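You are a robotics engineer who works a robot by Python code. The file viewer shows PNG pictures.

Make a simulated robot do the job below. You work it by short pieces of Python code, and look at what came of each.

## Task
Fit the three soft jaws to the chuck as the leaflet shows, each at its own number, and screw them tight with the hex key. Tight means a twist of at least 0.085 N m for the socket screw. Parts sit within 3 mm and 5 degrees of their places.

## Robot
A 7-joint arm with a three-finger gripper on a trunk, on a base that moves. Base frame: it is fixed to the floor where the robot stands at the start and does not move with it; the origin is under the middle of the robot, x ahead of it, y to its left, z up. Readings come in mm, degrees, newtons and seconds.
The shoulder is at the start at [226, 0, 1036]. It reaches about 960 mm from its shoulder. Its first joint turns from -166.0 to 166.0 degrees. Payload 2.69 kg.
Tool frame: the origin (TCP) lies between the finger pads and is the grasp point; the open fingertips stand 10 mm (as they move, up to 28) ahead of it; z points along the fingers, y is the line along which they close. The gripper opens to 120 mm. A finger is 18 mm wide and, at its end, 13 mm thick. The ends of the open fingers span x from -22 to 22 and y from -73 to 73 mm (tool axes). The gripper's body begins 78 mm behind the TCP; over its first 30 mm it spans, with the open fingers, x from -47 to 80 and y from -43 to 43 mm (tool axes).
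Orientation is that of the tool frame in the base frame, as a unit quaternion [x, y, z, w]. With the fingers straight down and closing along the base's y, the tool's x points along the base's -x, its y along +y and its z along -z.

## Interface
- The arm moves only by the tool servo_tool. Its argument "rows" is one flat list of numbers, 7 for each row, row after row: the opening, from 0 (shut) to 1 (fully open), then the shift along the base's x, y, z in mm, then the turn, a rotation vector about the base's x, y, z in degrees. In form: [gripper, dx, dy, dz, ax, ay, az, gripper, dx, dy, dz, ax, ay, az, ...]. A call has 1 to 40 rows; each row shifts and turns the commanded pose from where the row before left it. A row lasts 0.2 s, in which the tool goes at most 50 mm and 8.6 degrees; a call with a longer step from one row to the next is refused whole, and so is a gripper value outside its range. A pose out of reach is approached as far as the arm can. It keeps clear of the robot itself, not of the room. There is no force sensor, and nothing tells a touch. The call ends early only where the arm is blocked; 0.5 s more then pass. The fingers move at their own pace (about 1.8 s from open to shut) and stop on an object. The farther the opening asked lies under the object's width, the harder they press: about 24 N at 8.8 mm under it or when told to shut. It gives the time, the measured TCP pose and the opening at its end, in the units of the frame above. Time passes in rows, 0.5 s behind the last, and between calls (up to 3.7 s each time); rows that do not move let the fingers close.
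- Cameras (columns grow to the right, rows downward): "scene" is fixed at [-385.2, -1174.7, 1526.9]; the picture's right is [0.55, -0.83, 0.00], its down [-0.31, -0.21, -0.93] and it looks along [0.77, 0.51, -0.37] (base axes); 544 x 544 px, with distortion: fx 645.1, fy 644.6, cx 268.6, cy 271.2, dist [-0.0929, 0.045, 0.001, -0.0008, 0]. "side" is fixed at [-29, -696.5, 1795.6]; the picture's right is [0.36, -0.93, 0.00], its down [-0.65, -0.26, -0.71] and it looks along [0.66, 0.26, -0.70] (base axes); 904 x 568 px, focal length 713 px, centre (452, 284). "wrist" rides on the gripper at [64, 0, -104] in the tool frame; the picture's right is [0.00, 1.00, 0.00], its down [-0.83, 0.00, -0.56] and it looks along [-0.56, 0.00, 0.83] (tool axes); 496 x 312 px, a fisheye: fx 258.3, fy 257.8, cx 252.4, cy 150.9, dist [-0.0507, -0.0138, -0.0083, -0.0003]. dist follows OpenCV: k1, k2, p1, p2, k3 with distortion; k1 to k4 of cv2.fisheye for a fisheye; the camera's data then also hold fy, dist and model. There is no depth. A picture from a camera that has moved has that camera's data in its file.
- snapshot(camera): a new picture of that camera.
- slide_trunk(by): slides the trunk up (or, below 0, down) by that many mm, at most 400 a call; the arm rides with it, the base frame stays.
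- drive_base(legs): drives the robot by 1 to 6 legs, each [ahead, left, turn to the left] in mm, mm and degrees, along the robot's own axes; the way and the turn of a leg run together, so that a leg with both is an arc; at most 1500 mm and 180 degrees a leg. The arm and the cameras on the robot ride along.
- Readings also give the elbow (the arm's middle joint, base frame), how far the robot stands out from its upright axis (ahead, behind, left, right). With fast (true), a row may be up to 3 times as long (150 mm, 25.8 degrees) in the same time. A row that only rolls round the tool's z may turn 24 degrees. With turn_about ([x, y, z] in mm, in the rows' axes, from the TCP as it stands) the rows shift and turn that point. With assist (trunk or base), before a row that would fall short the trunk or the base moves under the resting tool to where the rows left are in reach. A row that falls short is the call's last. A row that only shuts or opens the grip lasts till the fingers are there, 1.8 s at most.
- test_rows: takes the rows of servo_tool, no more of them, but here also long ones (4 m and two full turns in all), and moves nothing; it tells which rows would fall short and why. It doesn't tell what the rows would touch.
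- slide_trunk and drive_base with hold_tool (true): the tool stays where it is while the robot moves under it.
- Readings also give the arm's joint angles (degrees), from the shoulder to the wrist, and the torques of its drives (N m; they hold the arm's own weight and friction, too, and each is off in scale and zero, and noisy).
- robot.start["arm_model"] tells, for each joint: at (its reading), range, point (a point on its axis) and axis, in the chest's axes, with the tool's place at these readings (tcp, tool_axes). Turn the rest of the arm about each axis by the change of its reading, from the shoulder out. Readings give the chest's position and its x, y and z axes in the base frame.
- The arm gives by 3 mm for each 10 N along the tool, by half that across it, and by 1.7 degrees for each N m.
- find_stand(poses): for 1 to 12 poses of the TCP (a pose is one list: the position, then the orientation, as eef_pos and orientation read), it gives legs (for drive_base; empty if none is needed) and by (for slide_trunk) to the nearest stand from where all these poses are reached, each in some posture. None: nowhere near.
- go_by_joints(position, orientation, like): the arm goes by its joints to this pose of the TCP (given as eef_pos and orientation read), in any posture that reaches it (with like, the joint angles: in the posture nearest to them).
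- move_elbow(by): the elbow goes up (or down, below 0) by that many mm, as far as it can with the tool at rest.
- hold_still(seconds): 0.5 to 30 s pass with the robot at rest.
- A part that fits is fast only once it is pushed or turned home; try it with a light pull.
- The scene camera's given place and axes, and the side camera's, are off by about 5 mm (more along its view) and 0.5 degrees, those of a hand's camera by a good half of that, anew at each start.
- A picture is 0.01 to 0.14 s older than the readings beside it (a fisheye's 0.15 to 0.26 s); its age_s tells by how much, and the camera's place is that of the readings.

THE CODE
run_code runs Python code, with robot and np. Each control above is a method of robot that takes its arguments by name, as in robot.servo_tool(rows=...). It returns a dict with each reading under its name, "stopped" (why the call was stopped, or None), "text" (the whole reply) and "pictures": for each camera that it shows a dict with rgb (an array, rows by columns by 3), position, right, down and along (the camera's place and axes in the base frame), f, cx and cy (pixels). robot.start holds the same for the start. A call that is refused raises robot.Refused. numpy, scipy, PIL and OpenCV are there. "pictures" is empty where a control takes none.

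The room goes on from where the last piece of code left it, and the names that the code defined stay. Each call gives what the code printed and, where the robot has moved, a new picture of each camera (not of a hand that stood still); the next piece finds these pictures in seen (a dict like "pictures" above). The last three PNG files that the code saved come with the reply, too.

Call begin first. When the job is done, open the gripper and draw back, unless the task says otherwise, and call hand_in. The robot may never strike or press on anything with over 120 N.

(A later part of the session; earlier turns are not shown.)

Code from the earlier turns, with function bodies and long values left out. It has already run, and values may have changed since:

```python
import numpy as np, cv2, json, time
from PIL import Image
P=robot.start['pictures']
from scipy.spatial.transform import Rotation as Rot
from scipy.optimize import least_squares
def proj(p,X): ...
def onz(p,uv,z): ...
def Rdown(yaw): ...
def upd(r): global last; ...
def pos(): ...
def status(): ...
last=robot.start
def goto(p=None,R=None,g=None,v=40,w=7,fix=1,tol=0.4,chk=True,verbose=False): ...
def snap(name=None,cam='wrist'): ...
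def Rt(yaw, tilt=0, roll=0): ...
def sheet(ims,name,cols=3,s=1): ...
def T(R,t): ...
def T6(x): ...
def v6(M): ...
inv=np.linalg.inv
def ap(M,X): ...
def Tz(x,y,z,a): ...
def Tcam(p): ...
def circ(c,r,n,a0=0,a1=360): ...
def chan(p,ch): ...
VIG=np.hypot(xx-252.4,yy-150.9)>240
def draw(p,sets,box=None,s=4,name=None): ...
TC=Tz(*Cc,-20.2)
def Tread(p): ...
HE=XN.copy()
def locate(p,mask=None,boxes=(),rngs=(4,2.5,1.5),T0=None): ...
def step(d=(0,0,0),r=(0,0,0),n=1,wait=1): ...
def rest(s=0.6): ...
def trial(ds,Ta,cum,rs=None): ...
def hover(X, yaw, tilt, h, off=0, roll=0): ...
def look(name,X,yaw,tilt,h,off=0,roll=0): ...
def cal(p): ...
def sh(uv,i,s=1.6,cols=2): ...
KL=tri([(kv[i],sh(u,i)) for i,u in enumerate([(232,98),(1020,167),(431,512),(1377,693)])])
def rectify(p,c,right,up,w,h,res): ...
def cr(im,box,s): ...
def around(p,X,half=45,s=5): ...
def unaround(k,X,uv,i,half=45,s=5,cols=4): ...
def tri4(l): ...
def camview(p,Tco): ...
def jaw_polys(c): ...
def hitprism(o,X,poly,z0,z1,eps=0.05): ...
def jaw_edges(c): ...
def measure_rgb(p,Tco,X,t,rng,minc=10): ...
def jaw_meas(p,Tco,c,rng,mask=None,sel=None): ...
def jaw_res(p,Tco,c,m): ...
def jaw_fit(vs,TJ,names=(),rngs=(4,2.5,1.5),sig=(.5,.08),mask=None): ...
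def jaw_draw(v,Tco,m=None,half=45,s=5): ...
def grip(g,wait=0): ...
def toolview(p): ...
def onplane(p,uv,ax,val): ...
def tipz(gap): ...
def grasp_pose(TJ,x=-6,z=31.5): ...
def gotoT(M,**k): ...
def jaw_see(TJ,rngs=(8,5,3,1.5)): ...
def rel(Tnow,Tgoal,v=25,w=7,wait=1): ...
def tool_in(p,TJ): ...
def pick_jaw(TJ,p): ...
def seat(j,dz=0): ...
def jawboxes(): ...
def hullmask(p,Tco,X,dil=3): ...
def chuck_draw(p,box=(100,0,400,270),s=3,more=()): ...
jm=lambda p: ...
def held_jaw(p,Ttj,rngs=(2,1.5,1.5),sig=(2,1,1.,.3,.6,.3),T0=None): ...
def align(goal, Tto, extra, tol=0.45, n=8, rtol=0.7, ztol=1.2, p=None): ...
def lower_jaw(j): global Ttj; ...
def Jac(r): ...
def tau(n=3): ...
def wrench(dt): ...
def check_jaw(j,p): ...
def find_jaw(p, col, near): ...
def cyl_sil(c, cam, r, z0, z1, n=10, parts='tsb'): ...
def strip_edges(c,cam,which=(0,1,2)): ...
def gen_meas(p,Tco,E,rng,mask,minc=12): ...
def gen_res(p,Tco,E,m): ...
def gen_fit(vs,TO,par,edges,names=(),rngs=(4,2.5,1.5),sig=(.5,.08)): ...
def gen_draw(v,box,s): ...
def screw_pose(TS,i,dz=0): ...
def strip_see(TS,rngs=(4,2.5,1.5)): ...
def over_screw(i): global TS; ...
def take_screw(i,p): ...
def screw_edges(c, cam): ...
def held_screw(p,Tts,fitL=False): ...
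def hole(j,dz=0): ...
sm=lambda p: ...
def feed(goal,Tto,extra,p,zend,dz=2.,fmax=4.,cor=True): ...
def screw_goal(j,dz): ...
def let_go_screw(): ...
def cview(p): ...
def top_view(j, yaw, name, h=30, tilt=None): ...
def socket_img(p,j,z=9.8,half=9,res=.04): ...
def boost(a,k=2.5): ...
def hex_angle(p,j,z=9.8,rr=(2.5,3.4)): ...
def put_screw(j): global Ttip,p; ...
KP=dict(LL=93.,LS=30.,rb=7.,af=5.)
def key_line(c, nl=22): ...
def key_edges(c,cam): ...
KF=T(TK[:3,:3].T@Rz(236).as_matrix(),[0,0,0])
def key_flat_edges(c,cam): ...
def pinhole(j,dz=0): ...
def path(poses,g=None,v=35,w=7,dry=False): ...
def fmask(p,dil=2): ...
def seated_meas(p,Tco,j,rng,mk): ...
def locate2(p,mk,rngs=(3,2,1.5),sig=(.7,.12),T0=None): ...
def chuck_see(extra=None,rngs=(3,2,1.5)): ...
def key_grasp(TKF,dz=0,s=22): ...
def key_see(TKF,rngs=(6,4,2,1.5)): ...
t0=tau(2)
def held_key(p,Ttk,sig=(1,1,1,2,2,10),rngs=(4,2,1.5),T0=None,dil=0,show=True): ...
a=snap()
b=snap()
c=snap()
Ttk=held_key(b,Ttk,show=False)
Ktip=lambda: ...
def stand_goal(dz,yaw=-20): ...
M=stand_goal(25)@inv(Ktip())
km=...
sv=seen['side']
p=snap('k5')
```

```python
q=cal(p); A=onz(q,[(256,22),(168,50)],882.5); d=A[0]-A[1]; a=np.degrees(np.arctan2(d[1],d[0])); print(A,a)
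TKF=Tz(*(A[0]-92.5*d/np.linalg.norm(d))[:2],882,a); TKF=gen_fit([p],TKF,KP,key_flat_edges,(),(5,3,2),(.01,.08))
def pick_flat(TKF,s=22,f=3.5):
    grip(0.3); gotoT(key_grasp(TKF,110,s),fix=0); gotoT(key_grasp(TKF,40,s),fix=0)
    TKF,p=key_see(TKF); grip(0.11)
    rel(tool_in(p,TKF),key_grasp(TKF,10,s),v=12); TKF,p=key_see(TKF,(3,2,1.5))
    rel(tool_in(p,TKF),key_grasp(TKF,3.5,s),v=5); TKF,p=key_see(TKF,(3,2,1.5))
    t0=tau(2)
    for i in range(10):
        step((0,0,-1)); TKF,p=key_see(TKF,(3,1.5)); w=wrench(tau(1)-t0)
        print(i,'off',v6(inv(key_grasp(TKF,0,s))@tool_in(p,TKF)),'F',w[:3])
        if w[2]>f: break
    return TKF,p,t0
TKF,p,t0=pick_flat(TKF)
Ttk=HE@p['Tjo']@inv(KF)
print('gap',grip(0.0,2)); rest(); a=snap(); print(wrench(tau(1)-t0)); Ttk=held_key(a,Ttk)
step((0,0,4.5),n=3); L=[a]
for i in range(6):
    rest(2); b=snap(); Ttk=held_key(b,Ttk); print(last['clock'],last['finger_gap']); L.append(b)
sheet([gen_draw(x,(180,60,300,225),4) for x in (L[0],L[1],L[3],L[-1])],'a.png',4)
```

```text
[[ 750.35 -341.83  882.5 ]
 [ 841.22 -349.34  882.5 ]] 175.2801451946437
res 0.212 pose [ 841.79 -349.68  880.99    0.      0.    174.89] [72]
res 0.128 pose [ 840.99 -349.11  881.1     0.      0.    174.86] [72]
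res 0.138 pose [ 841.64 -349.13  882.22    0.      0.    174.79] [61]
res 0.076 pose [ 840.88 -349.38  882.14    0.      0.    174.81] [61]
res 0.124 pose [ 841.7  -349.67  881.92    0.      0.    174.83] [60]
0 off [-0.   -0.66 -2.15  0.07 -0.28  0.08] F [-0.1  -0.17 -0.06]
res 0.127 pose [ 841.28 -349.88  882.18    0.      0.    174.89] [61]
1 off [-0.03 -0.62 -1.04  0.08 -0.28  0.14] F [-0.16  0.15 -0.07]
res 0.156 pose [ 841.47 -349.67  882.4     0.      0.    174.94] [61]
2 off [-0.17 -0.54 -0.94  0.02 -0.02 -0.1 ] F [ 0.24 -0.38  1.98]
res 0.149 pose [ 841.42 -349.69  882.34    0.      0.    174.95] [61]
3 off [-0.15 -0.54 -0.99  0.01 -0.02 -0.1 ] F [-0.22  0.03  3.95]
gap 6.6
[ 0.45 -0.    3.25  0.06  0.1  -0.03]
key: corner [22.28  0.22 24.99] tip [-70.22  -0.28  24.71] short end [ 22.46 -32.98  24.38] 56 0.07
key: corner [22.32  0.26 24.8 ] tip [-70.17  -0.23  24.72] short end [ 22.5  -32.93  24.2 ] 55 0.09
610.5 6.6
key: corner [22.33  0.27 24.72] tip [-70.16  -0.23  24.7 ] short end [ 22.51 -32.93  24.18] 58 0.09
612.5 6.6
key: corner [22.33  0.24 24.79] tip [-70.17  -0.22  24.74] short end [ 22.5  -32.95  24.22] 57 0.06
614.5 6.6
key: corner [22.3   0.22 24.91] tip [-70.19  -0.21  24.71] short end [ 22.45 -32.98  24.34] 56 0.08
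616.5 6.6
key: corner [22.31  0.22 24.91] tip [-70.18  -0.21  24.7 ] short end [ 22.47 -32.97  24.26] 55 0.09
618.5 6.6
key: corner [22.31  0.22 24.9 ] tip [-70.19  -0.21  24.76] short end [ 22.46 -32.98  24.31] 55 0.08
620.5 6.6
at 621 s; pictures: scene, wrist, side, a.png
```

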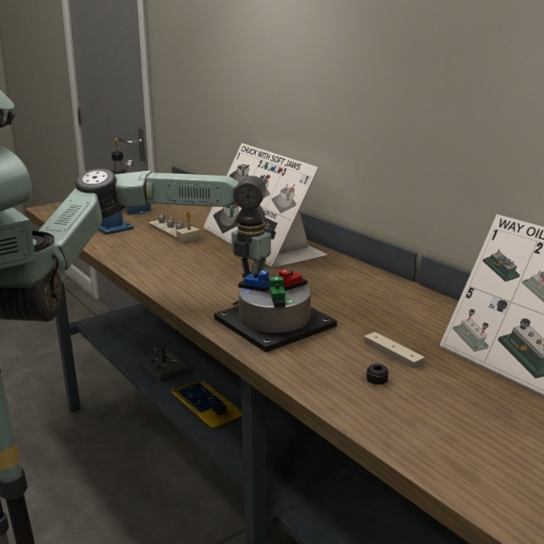

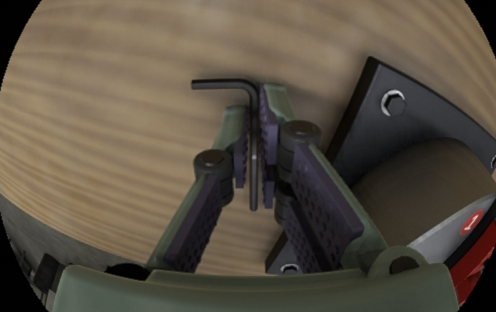

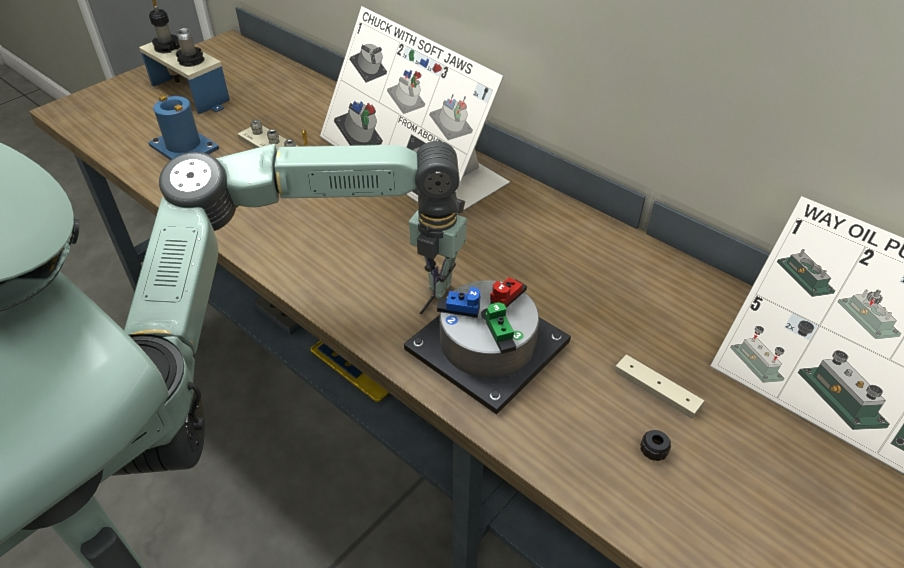

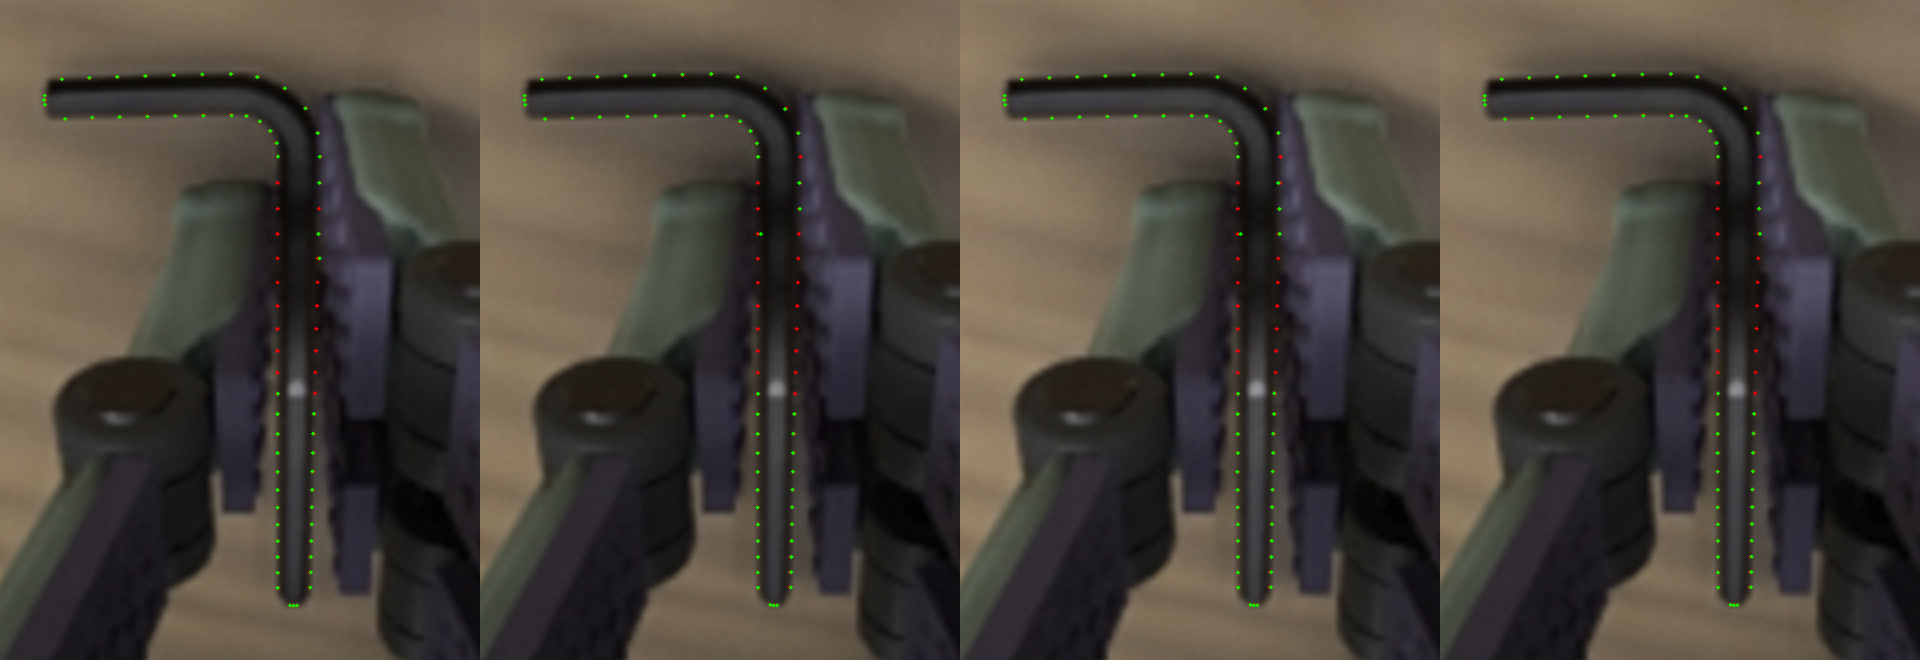

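```python
def kcheck():
    global Ttk
    rest(); p=snap(); Ttk=held_key(p,Ttk); print('gap',last['finger_gap']); return p
ZK=879.6
def ramp_pose(dz=0,inc=11.4):
    c=ap(TC,[58,173,0]); return Tz(c[0],c[1],ZK+2.7+dz,-110.2)@T(Rot.from_euler('y',-inc,degrees=True),[0,0,0])@inv(KF)
print(ap(inv(TC),ap(ramp_pose(),[[0,0,0],[0,0,-92.5],[33,0,0]])))
step((0,0,18),n=5); step(TC[:3,:3]@[0,22,0],n=5); p=kcheck()
M=ramp_pose(20,0)@inv(Ttk); gotoT(M,fix=0,v=5,w=3); p=kcheck()
M=ramp_pose(6)@inv(Ttk); gotoT(M,fix=0,v=3,w=2); p=kcheck(); status()
print(ap(inv(TC),ap(Tread(p)@Ttk,[[0,0,0],[0,0,-92.5],[33,0,0]])))
```

```text
[[ 58.   173.   -75.76]
 [ 58.    82.32 -57.47]
 [ 25.   173.   -75.76]]
key: corner [22.18  0.14 25.5 ] tip [-70.32  -0.2   24.82] short end [ 22.3  -33.06  24.78] 57 0.07
gap 6.6
key: corner [22.2   0.18 25.33] tip [-70.3   -0.42  24.54] short end [ 22.42 -33.01  24.35] 34 0.1
gap 6.6
key: corner [22.15  0.16 25.77] tip [-70.34  -0.36  26.98] short end [ 22.32 -33.02  24.65] 32 0.14
gap 6.6
t 632.1 pos [835.8, -346.3, 917.9] q [0.814, 0.574, -0.071, 0.063] gap 6.6 
 J [-50.2, 103.3, 85.8, 89.6, 69.2, 86.3, -130.4] tau [-1.26, 18.29, -9.3, -2.38, -0.23, -0.29, 0.08] elbow [639.2, -8.5, 1117.4] base [109.1, -81.6, -19.8]
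[[ 58.41 173.02 -70.06]
 [ 58.71  81.95 -53.87]
 [ 25.41 172.98 -69.69]]
at 632 s; pictures: scene, wrist, side
```

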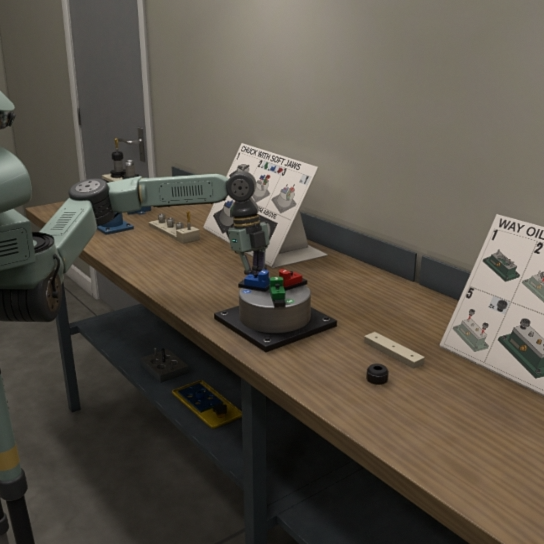

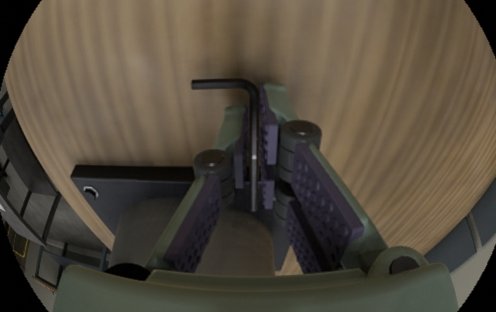

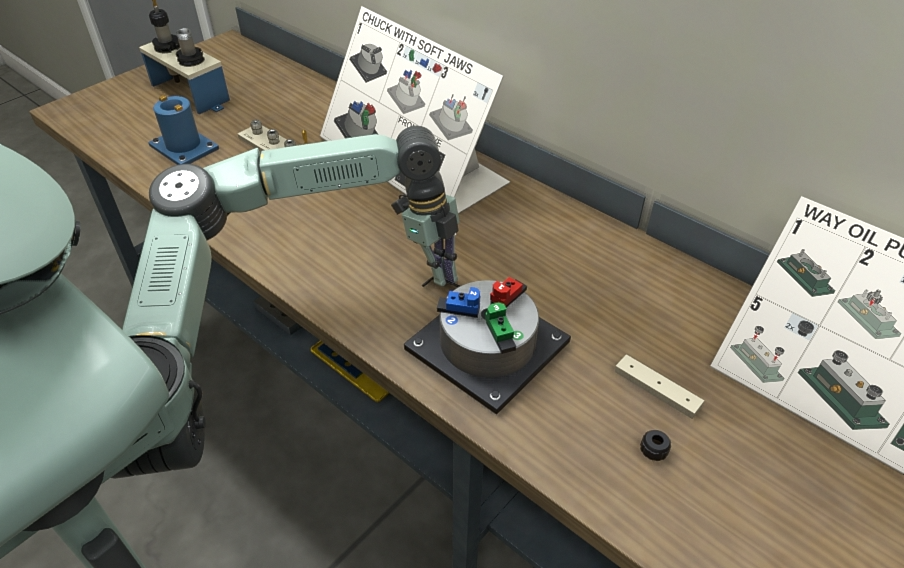

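```python
t0=tau(2)
for i in range(10):
    step((0,0,-1)); rest(); w=wrench(tau(1)-t0); print(i,pos(),w)
    if w[2]>1.2: break
p=kcheck(); TKr=Tread(p)@Ttk
grip(0.14,1); rest(); step((0,0,15),n=3); grip(0.3); rest(); p=snap()
def free_key(vs,TK,sig=(3,3,3,3,3,3),rngs=(4,2,1.5),extra=None):
    # pose of the key in the base frame from one or more views
    T0=TK.copy(); Tc=[inv(v.get('Tt',Tread(v))@HE) for v in vs]
    for rng in rngs:
        Es=[key_edges(KP,inv(c@TK)[:3,3]) for c in Tc]; ms=[gen_meas(v,c@TK,E,rng,fmask(v,1)|VIG,6) for v,c,E in zip(vs,Tc,Es)]
        s=least_squares(lambda x:np.concatenate([gen_res(v,c@TK@T6(x),E,m) for v,c,E,m in zip(vs,Tc,Es,ms)]+[v6(inv(T0)@TK@T6(x))/sig*.35]),np.zeros(6),loss='soft_l1',f_scale=.35); TK=TK@T6(s.x)
    for v,c,E,m in zip(vs,Tc,Es,ms): v['Tjo']=c@TK; v['E']=E; v['m']=m
    print('key in chuck frame',ap(inv(TC),ap(TK,[[0,0,0],[0,0,-KP['LL']],[KP['LS'],0,0]])).round(1).tolist(),[int(m[2].sum()) for m in ms],round(np.median(abs(s.fun))*1.48,2)); return TK
TKr=free_key([p],TKr)
Image.fromarray(gen_draw(p,(170,40,330,230),5)).save('a.png')
```

```text
0 [ 836.2 -345.6  916.7] [-0.09  0.08 -0.11 -0.04 -0.01 -0.  ]
1 [ 835.  -346.8  915.2] [ 0.42 -0.    0.07  0.01  0.08 -0.03]
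2 [ 836.7 -346.5  914.7] [ 0.14 -0.07 -0.03 -0.01  0.01 -0.01]
3 [ 834.8 -345.6  914.1] [ 0.43  0.06 -0.03 -0.05  0.08 -0.03]
4 [ 834.6 -346.6  911.9] [ 0.69 -0.07 -0.08  0.01  0.13 -0.05]
5 [ 835.5 -346.1  913.2] [-0.2   0.82  2.79 -0.12 -0.1   0.02]
key: corner [21.72 -0.56 30.53] tip [-70.75   0.93  32.14] short end [ 21.13 -33.62  27.55] 37 0.33
gap 5.0
key in chuck frame [[58.8, 174.0, -75.7], [58.8, 82.7, -60.5], [25.6, 174.1, -74.9]] [51] 0.14
at 647 s; pictures: scene, wrist, side, a.png
```

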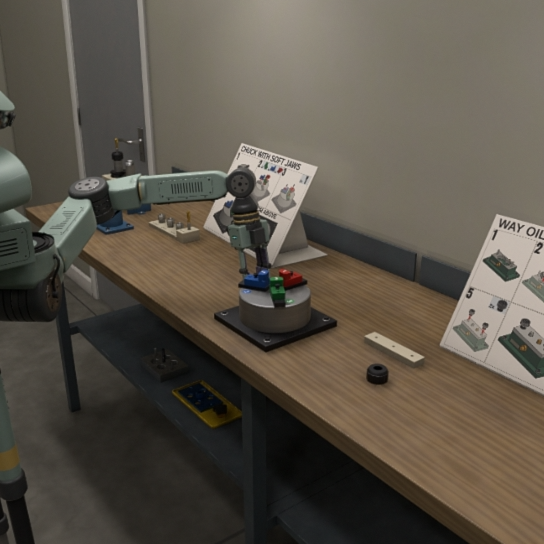

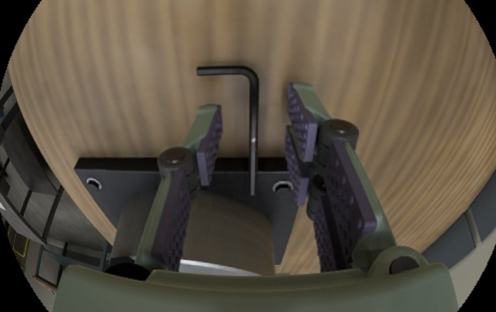

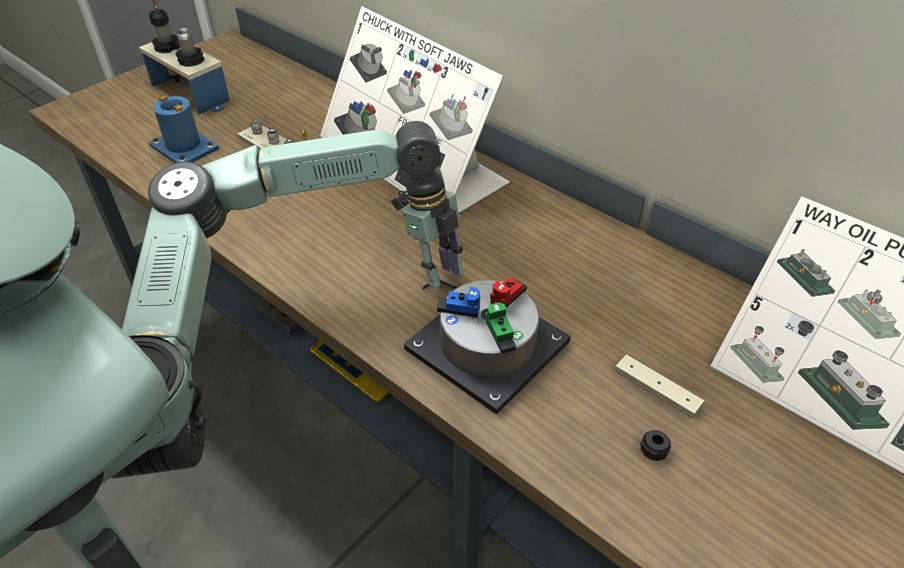

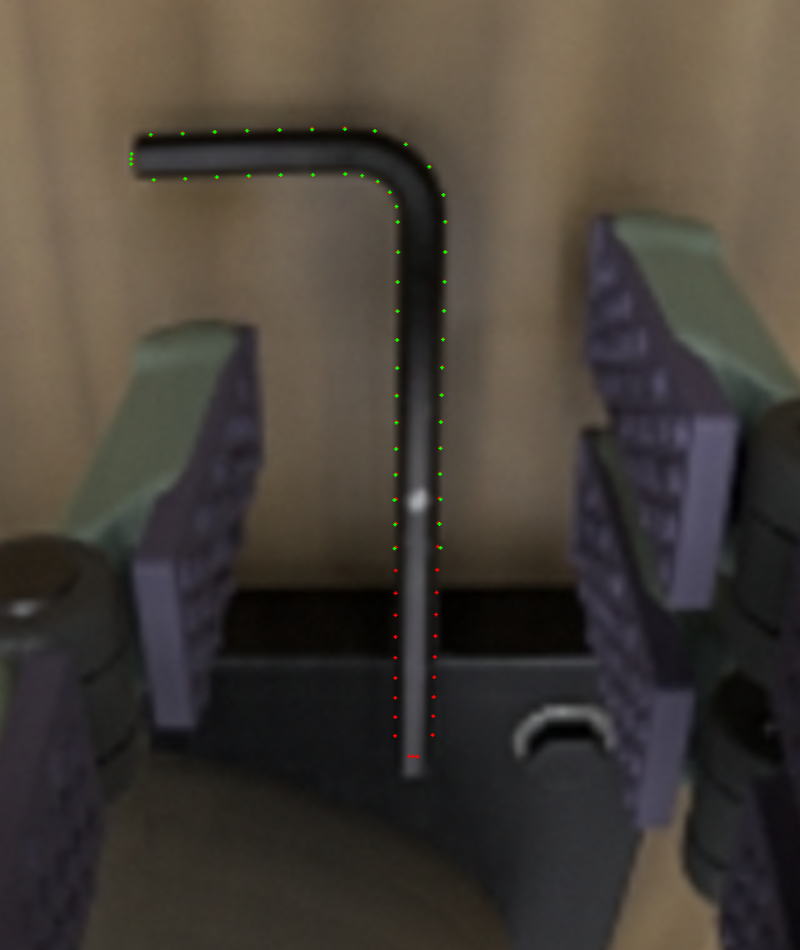

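```python
c=TKr[:3,3]; dl=-TKr[:3,2]; yaw=np.degrees(np.arctan2(dl[1],dl[0])); print(yaw)
TKr=Tz(c[0],c[1],c[2],yaw)@T(Rot.from_euler('y',-11.8,degrees=True),[0,0,0])@inv(KF); TKr=free_key([p],TKr,(1,1,1,.4,.5,.5),(2,1.5))
def ramp_grasp(TK,dz=0):
    X=ap(TK,[0,0,-42]); dl=-TK[:3,2]; R=Rt(np.degrees(np.arctan2(dl[1],dl[0])),-4)
    return T(R,X-R.apply([0,0,19.5])+[0,0,dz])
print(ramp_grasp(TKr)[:3,3])
grip(0.14)
rel(Tread(p),ramp_grasp(TKr,8),v=8); rest(); p=snap(); TKr=free_key([p],TKr,(1,1,1,.4,.5,.5),(3,1.5))
t0=tau(2)
rel(Tread(p),ramp_grasp(TKr,0),v=2); rest(); p=snap(); TKr=free_key([p],TKr,(1,1,1,.4,.5,.5),(3,1.5))
print(v6(inv(ramp_grasp(TKr))@Tread(p)),wrench(tau(1)-t0),pos())
Ttk=inv(Tread(p))@TKr
print('gap',grip(0.0,2)); a=kcheck()
step((0,0,10),n=4); b=kcheck()
step(TC[:3,:3]@[0,40,12],n=8); c=kcheck()
sheet([gen_draw(x,(180,50,300,215),5) for x in (a,b,c)],'a.png',3)
```

```text
-110.21894064240185
key in chuck frame [[58.8, 173.9, -75.6], [58.7, 83.4, -56.8], [25.6, 174.0, -75.4]] [51] 0.19
[ 828.23 -367.35  910.49]
key in chuck frame [[58.5, 172.8, -75.9], [58.2, 82.2, -57.3], [25.3, 173.0, -75.8]] [57] 0.12
key in chuck frame [[58.8, 172.8, -76.0], [58.3, 82.2, -57.4], [25.6, 173.1, -75.8]] [57] 0.12
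[-0.92  0.54  0.97  0.04  0.08 -0.04] [-0.21  0.42  0.5  -0.06 -0.06  0.01] [ 828.6 -369.1  909.1]
gap 5.8
key: corner [42.61  0.08 24.37] tip [-49.25  -0.32  13.51] short end [ 43.24 -32.86  20.24] 46 0.27
gap 5.8
key: corner [42.61  0.05 24.59] tip [-49.32  -0.23  14.38] short end [ 43.15 -32.91  20.55] 46 0.24
gap 5.8
key: corner [42.63  0.02 24.69] tip [-49.56   0.03  17.19] short end [ 42.84 -33.08  22.08] 53 0.26
gap 5.8
at 660 s; pictures: scene, wrist, side, a.png
```

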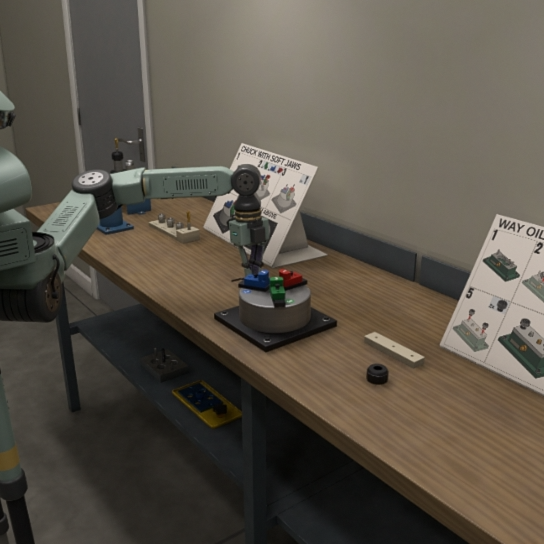

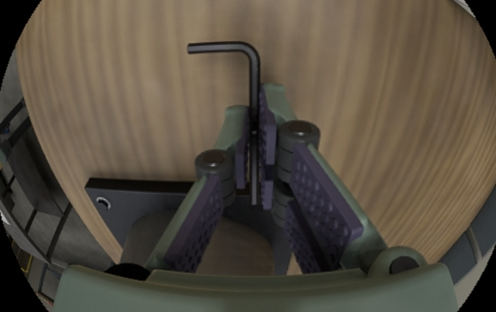

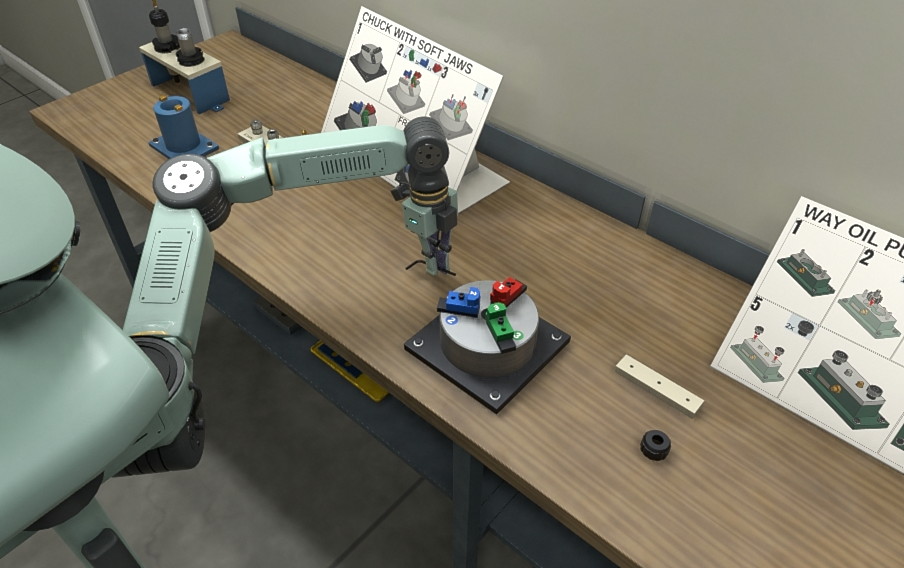

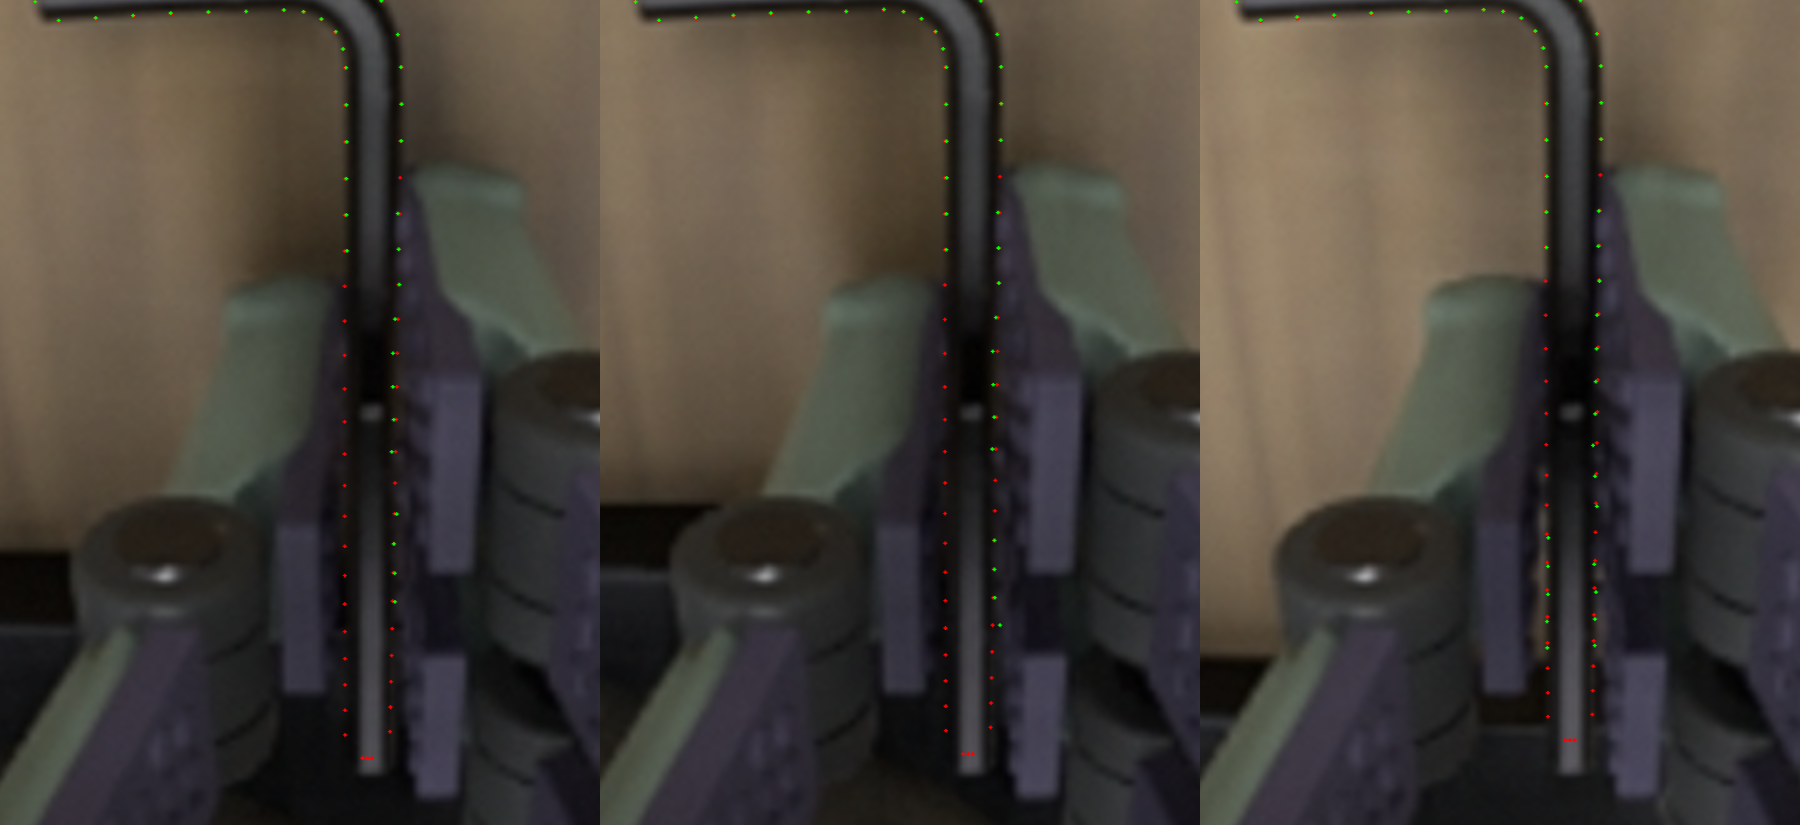

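```python
Ttk=inv(Tread(p))@TKr
step(TC[:3,:3]@[0,60,0],n=8); rest(); c=snap()
Ttk=held_key(c,Ttk,(1,1,1,2,2,5)); Ttk=held_key(c,Ttk,(1,1,1,2,2,5),(1.5,)); print(last['finger_gap'])
sv=snap(cam='side'); sc=snap(cam='scene')
Image.fromarray(gen_draw(c,(170,30,310,220),6)).save('a.png')
```

```text
key: corner [42.56  0.02 24.79] tip [-48.76   0.02  10.07] short end [ 43.42 -32.74  19.44] 60 0.29
key: corner [42.54  0.01 24.91] tip [-48.75   0.03  10.04] short end [ 43.53 -32.61  18.79] 60 0.27
5.8
at 662 s; pictures: scene, wrist, side, a.png
```

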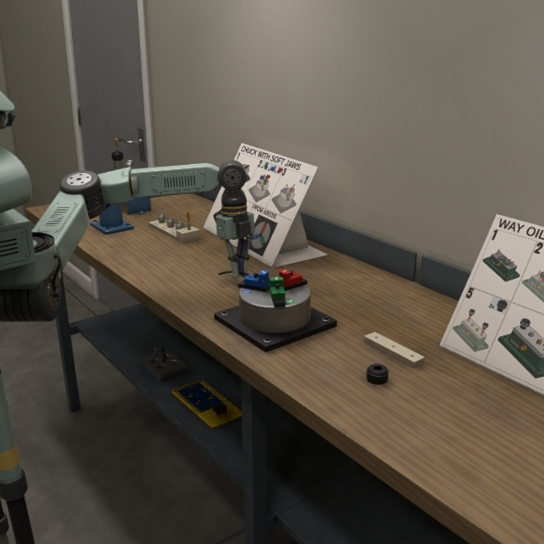

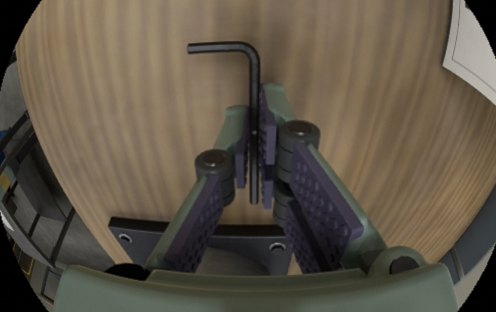

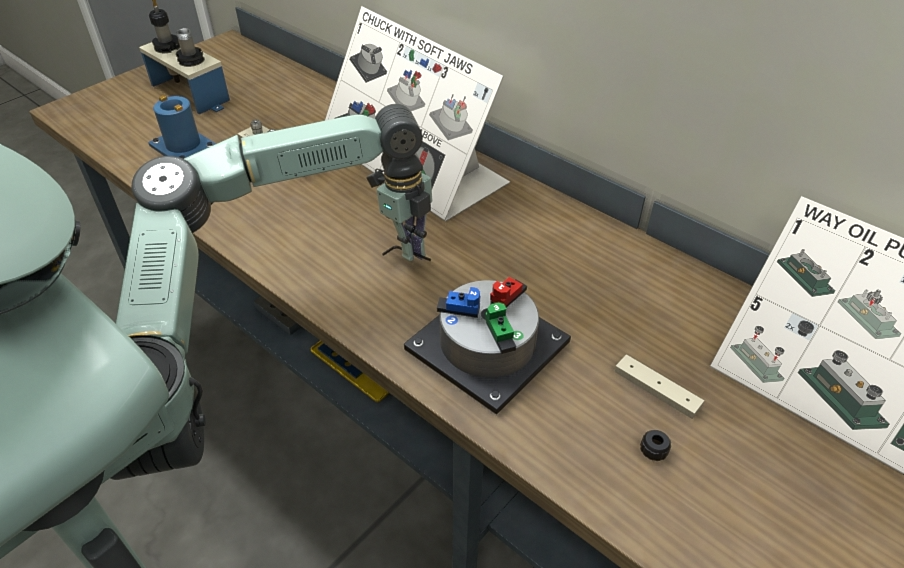

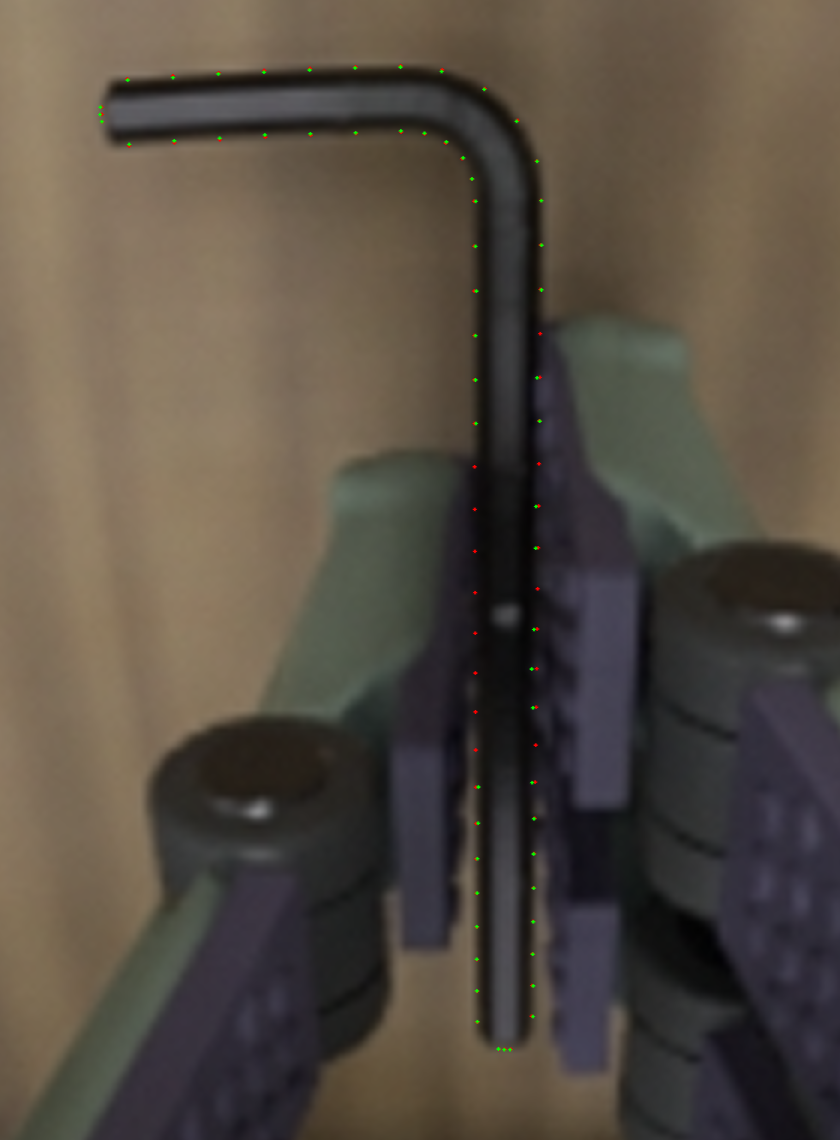

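```python
Ttk=held_key(c,inv(Tread(p))@TKr,(1,1,1,3,3,.5)); TtkH=Ttk.copy()
def held_ok():
    rest(); print('gap',last['finger_gap'],'elbow',last['elbow']); return 4.5<last['finger_gap']<7.5
P0=pos()
ok=goto(P0+[0,0,5],Rdown(160),fix=0,v=10,w=4) and goto(P0+[0,0,5],Rdown(70),fix=0,v=10,w=4) and held_ok()
if ok:
    c=snap(); T2=held_key(c,Ttk,(1,1,1,3,3,.5))
    ok=goto([815,-270,1010],Rt(70,25),fix=0,v=12,w=3) and held_ok()
if ok: ok=goto([770,-320,1085],Rt(70,60),fix=0,v=12,w=3) and held_ok()
if ok:
    if last['elbow'][2]<1030: upd(robot.move_elbow(by=1090-last['elbow'][2]))
    M=stand_goal(30)@inv(Ktip()); ok=gotoT(M,fix=0,v=10,w=3) and held_ok()
if ok:
    if last['elbow'][2]<1030: upd(robot.move_elbow(by=1070-last['elbow'][2]))
    p=chuck_see(km); uv=p['uv']; T2=held_key(p,Ttk,(1,1,1,3,3,.5)); status(); print(p['q'],v6(inv(stand_goal(0))@p['Tt']@Ktip()))
    sheet([gen_draw(p,(170,30,310,260),5),draw(p,[(uv,(0,255,0))],(170,30,310,260),5)],'a.png',2)
```

```text
key: corner [42.75 -0.03 23.55] tip [-48.77   0.03  10.12] short end [ 42.78 -33.23  23.19] 60 0.25
gap 5.8 elbow [634.7, 0.6, 1107.4]
key: corner [42.7   0.05 23.75] tip [-48.78   0.11  10.11] short end [ 42.74 -33.15  23.32] 56 0.21
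gap 5.8 elbow [608.6, 52.8, 1079.8]
gap 5.8 elbow [602.5, 64.0, 1007.1]
gap 5.8 elbow [569.4, 66.9, 900.2]
key: corner [42.91  0.01 24.39] tip [-48.44   0.11   9.86] short end [ 42.94 -33.19  24.  ] 51 0.25
t 686.4 pos [721.2, -398.8, 1060.6] q [0.372, -0.539, 0.43, 0.622] gap 5.8 
 J [-69.9, 96.1, 96.1, 106.7, -19.1, 56.8, 104.6] tau [-1.35, 14.11, -9.89, -1.0, -1.41, 0.31, 0.04] elbow [574.3, 96.3, 1073.4] base [109.1, -81.6, -19.8]
(38, 120, 0.251) [-0.66 -0.53 30.16  0.26  0.04 -0.1 ]
at 686 s; pictures: scene, wrist, side, a.png
```

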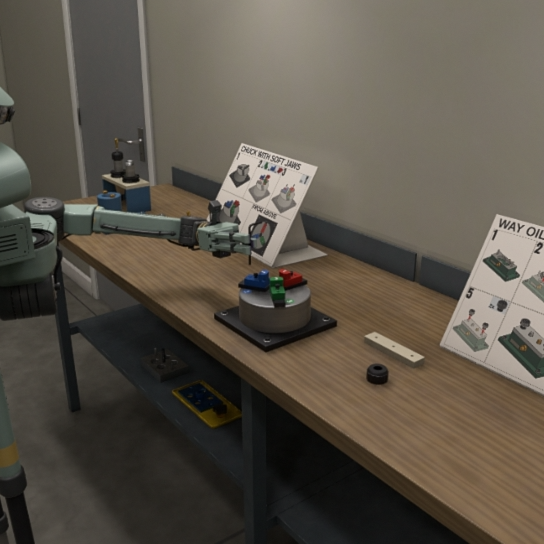

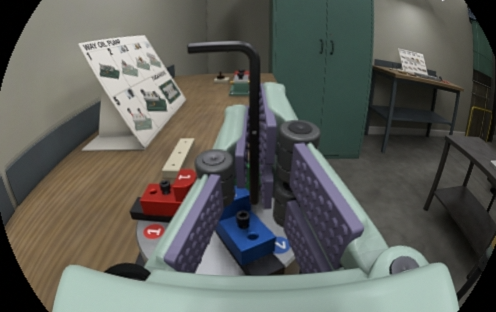

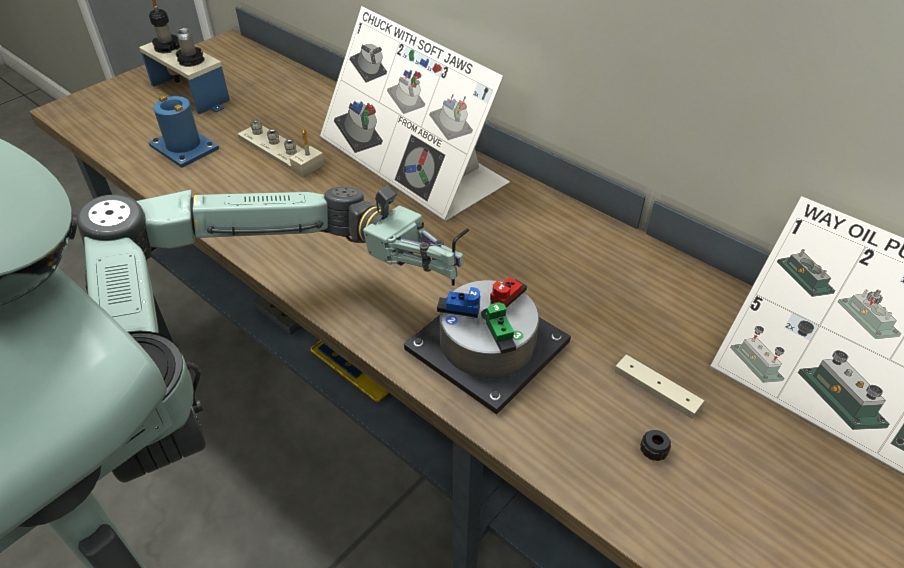

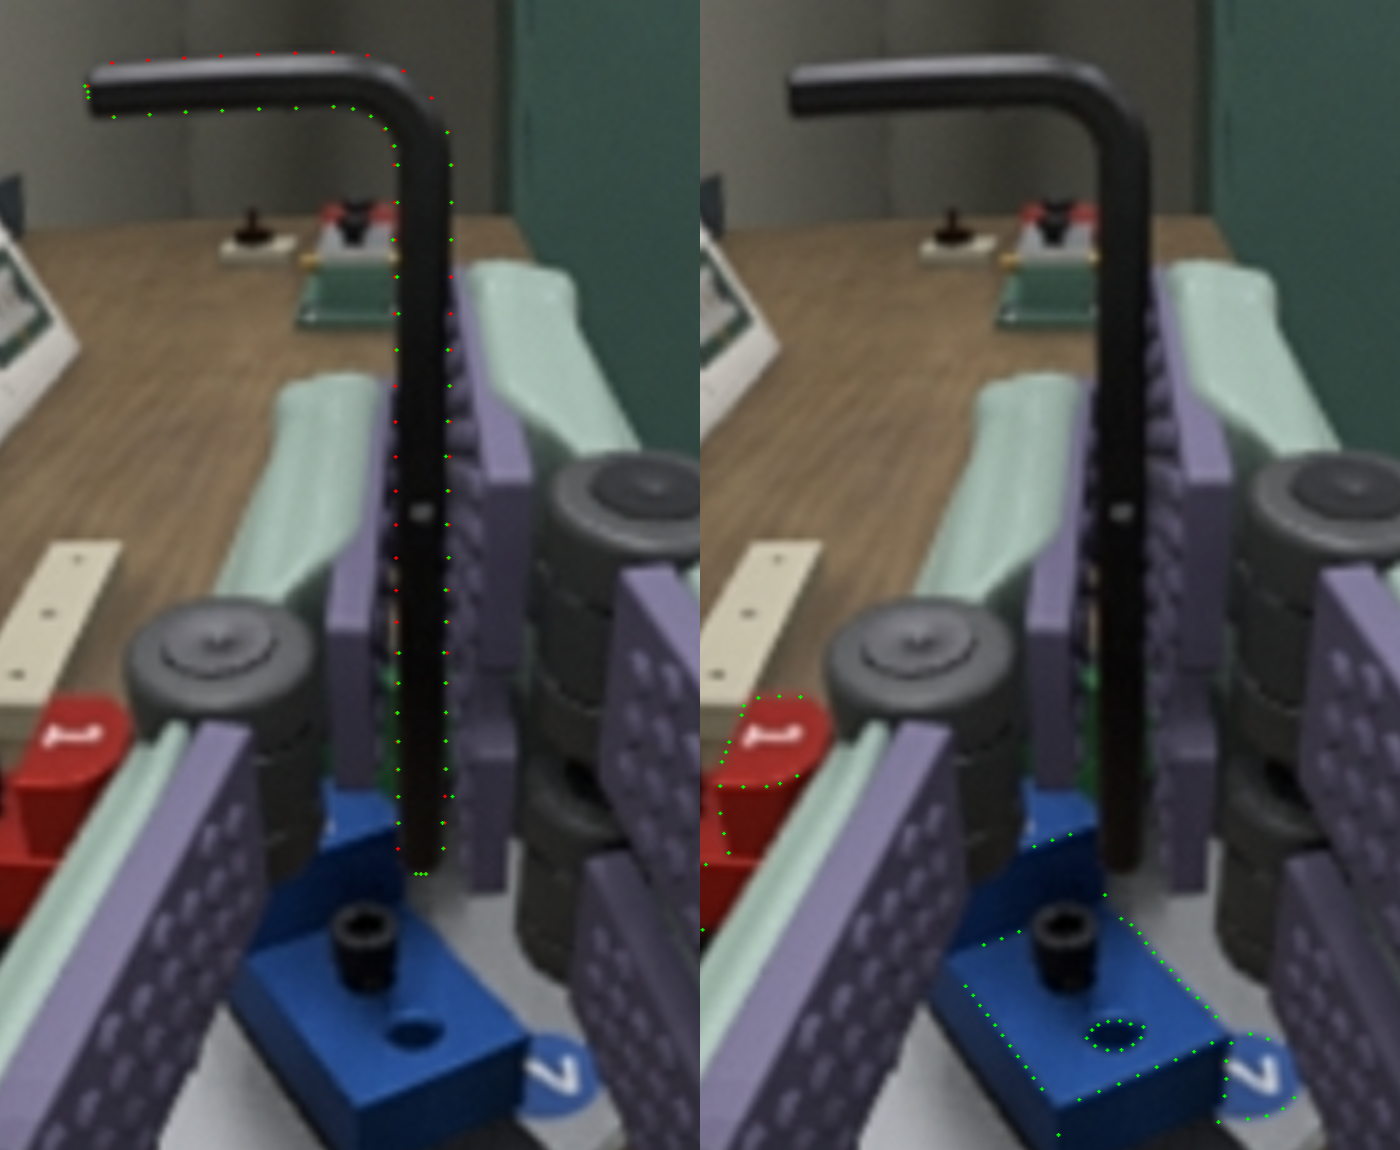

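```python
Ttk=Ttk@T6(v6(inv(Ttk)@T2)*.4)
rel(p['Tt'],stand_goal(12)@inv(Ktip()),v=6)
p,ok=align(stand_goal(3),Ktip(),km,tol=.55,n=7); print(ok,last['elbow'],last['finger_gap'])
sv=snap(cam='side')
def fit_fixed(v,T0=None):
    # pose of the chuck in a fixed camera, from the chuck's and the jaws' edges
    q=dict(v); Tco=(inv(Tcam(v))@TC) if T0 is None else T0
    return q,Tco
print(proj(sv,[ap(TC,[0,0,0]),pinhole(1)[:3,3],hole(1,10)[:3,3]]))
sheet([cr(sv,(430,265,490,325),12),cr(p,(224,175,284,235),12)],'a.png',2)
```

```text
e [ 0.38 -0.65  9.07 -0.29  0.01 -0.04] (42, 115, 0.26)
  e [-0.34 -0.26  0.08 -0.32  0.01  0.04] (46, 115, 0.22)
True [574.4, 98.1, 1057.0] 5.8
[[493.71 313.58]
 [457.42 297.31]
 [465.85 294.  ]]
at 689 s; pictures: scene, wrist, side, a.png
```

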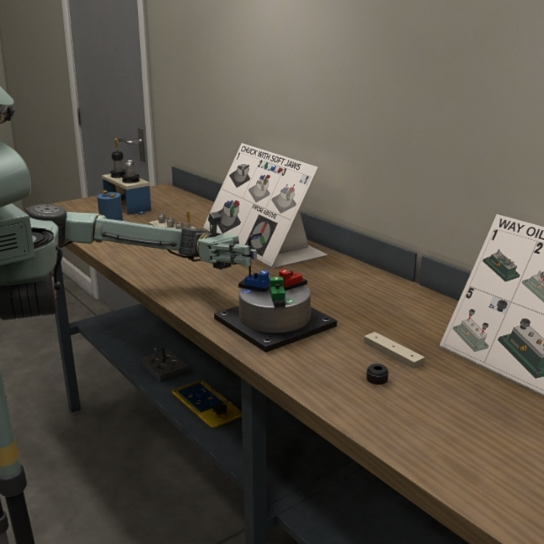

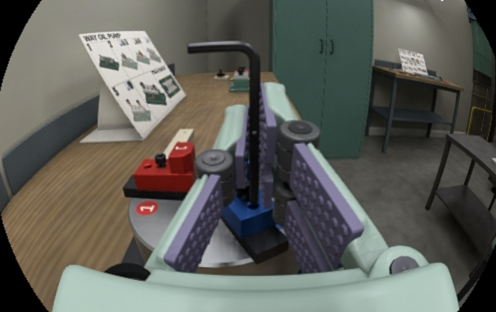

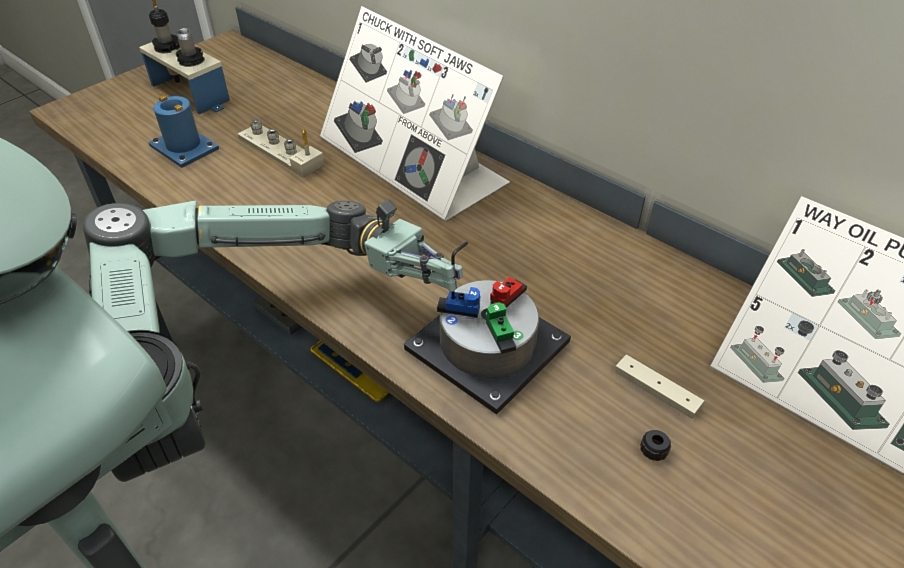

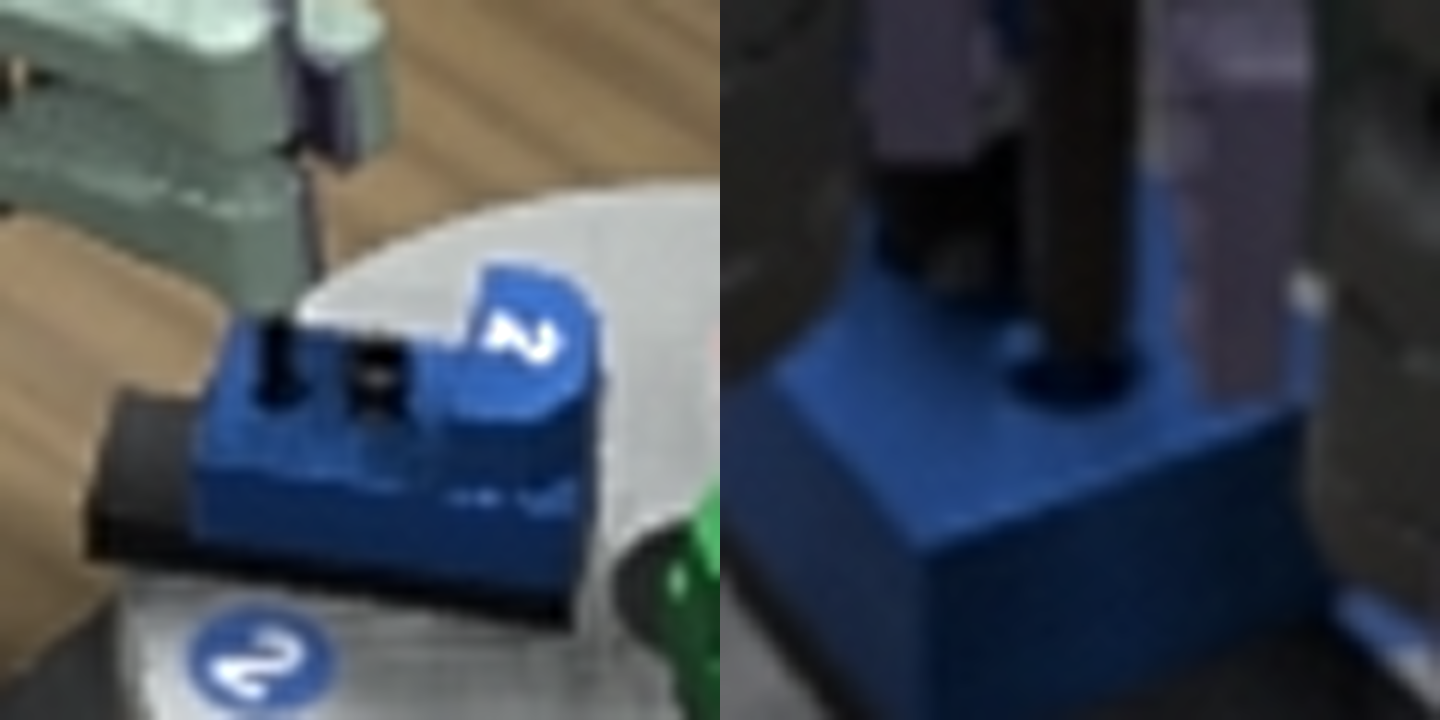

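```python
p,w=feed(stand_goal(0),Ktip(),km,p,-9,1.,1.5)
print(last['finger_gap'],last['elbow']); T2=held_key(p,Ttk,(1,1,1,3,3,.5))
sv=snap(cam='side'); sheet([cr(sv,(430,265,490,325),10),cr(p,(224,175,284,235),10)],'a.png',2)
```

```text
cmd z 2.1 tip [-0.34 -0.21  2.18] F [ 0.27 -0.11 -0.02] M [-0.02 -0.03 -0.05]
cmd z 1.1 tip [-1.19  0.57  1.22] F [ 0.49 -0.24 -0.04] M [-0.01 -0.03 -0.14]
cmd z 0.1 tip [-1.11  0.5   0.14] F [ 0.61 -0.06  0.03] M [-0.01 -0.02 -0.13]
cmd z -0.9 tip [-0.25 -0.22 -1.  ] F [ 0.64 -0.29  0.01] M [-0.03 -0.02 -0.15]
cmd z -1.9 tip [-0.22 -0.25 -2.05] F [ 0.41 -0.09  0.05] M [ 0.02 -0.01 -0.09]
cmd z -2.9 tip [-0.21 -0.29 -3.18] F [ 0.85 -0.2  -0.15] M [-0.06 -0.03 -0.19]
cmd z -3.9 tip [-0.2  -0.37 -4.29] F [0.75 0.03 0.09] M [ 0.01 -0.02 -0.13]
cmd z -4.9 tip [-0.15 -0.26 -5.25] F [ 0.57 -0.06 -0.16] M [-0.02 -0.02 -0.14]
cmd z -5.9 tip [-0.09 -0.25 -6.27] F [ 0.78 -0.09 -0.22] M [-0.07 -0.   -0.17]
cmd z -6.9 tip [-0.11 -0.28 -7.3 ] F [ 0.92 -0.21 -0.19] M [-0.11 -0.   -0.19]
cmd z -7.9 tip [-0.11 -0.3  -7.24] F [0.89 0.02 2.5 ] M [-0.1   0.02 -0.13]
5.8 [575.9, 94.4, 1045.4]
key: corner [41.05 -0.14 24.08] tip [-33.8    1.25  78.41] short end [ 40.8  -33.34  24.59] 51 0.37
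at 708 s; pictures: scene, wrist, side, a.png
```

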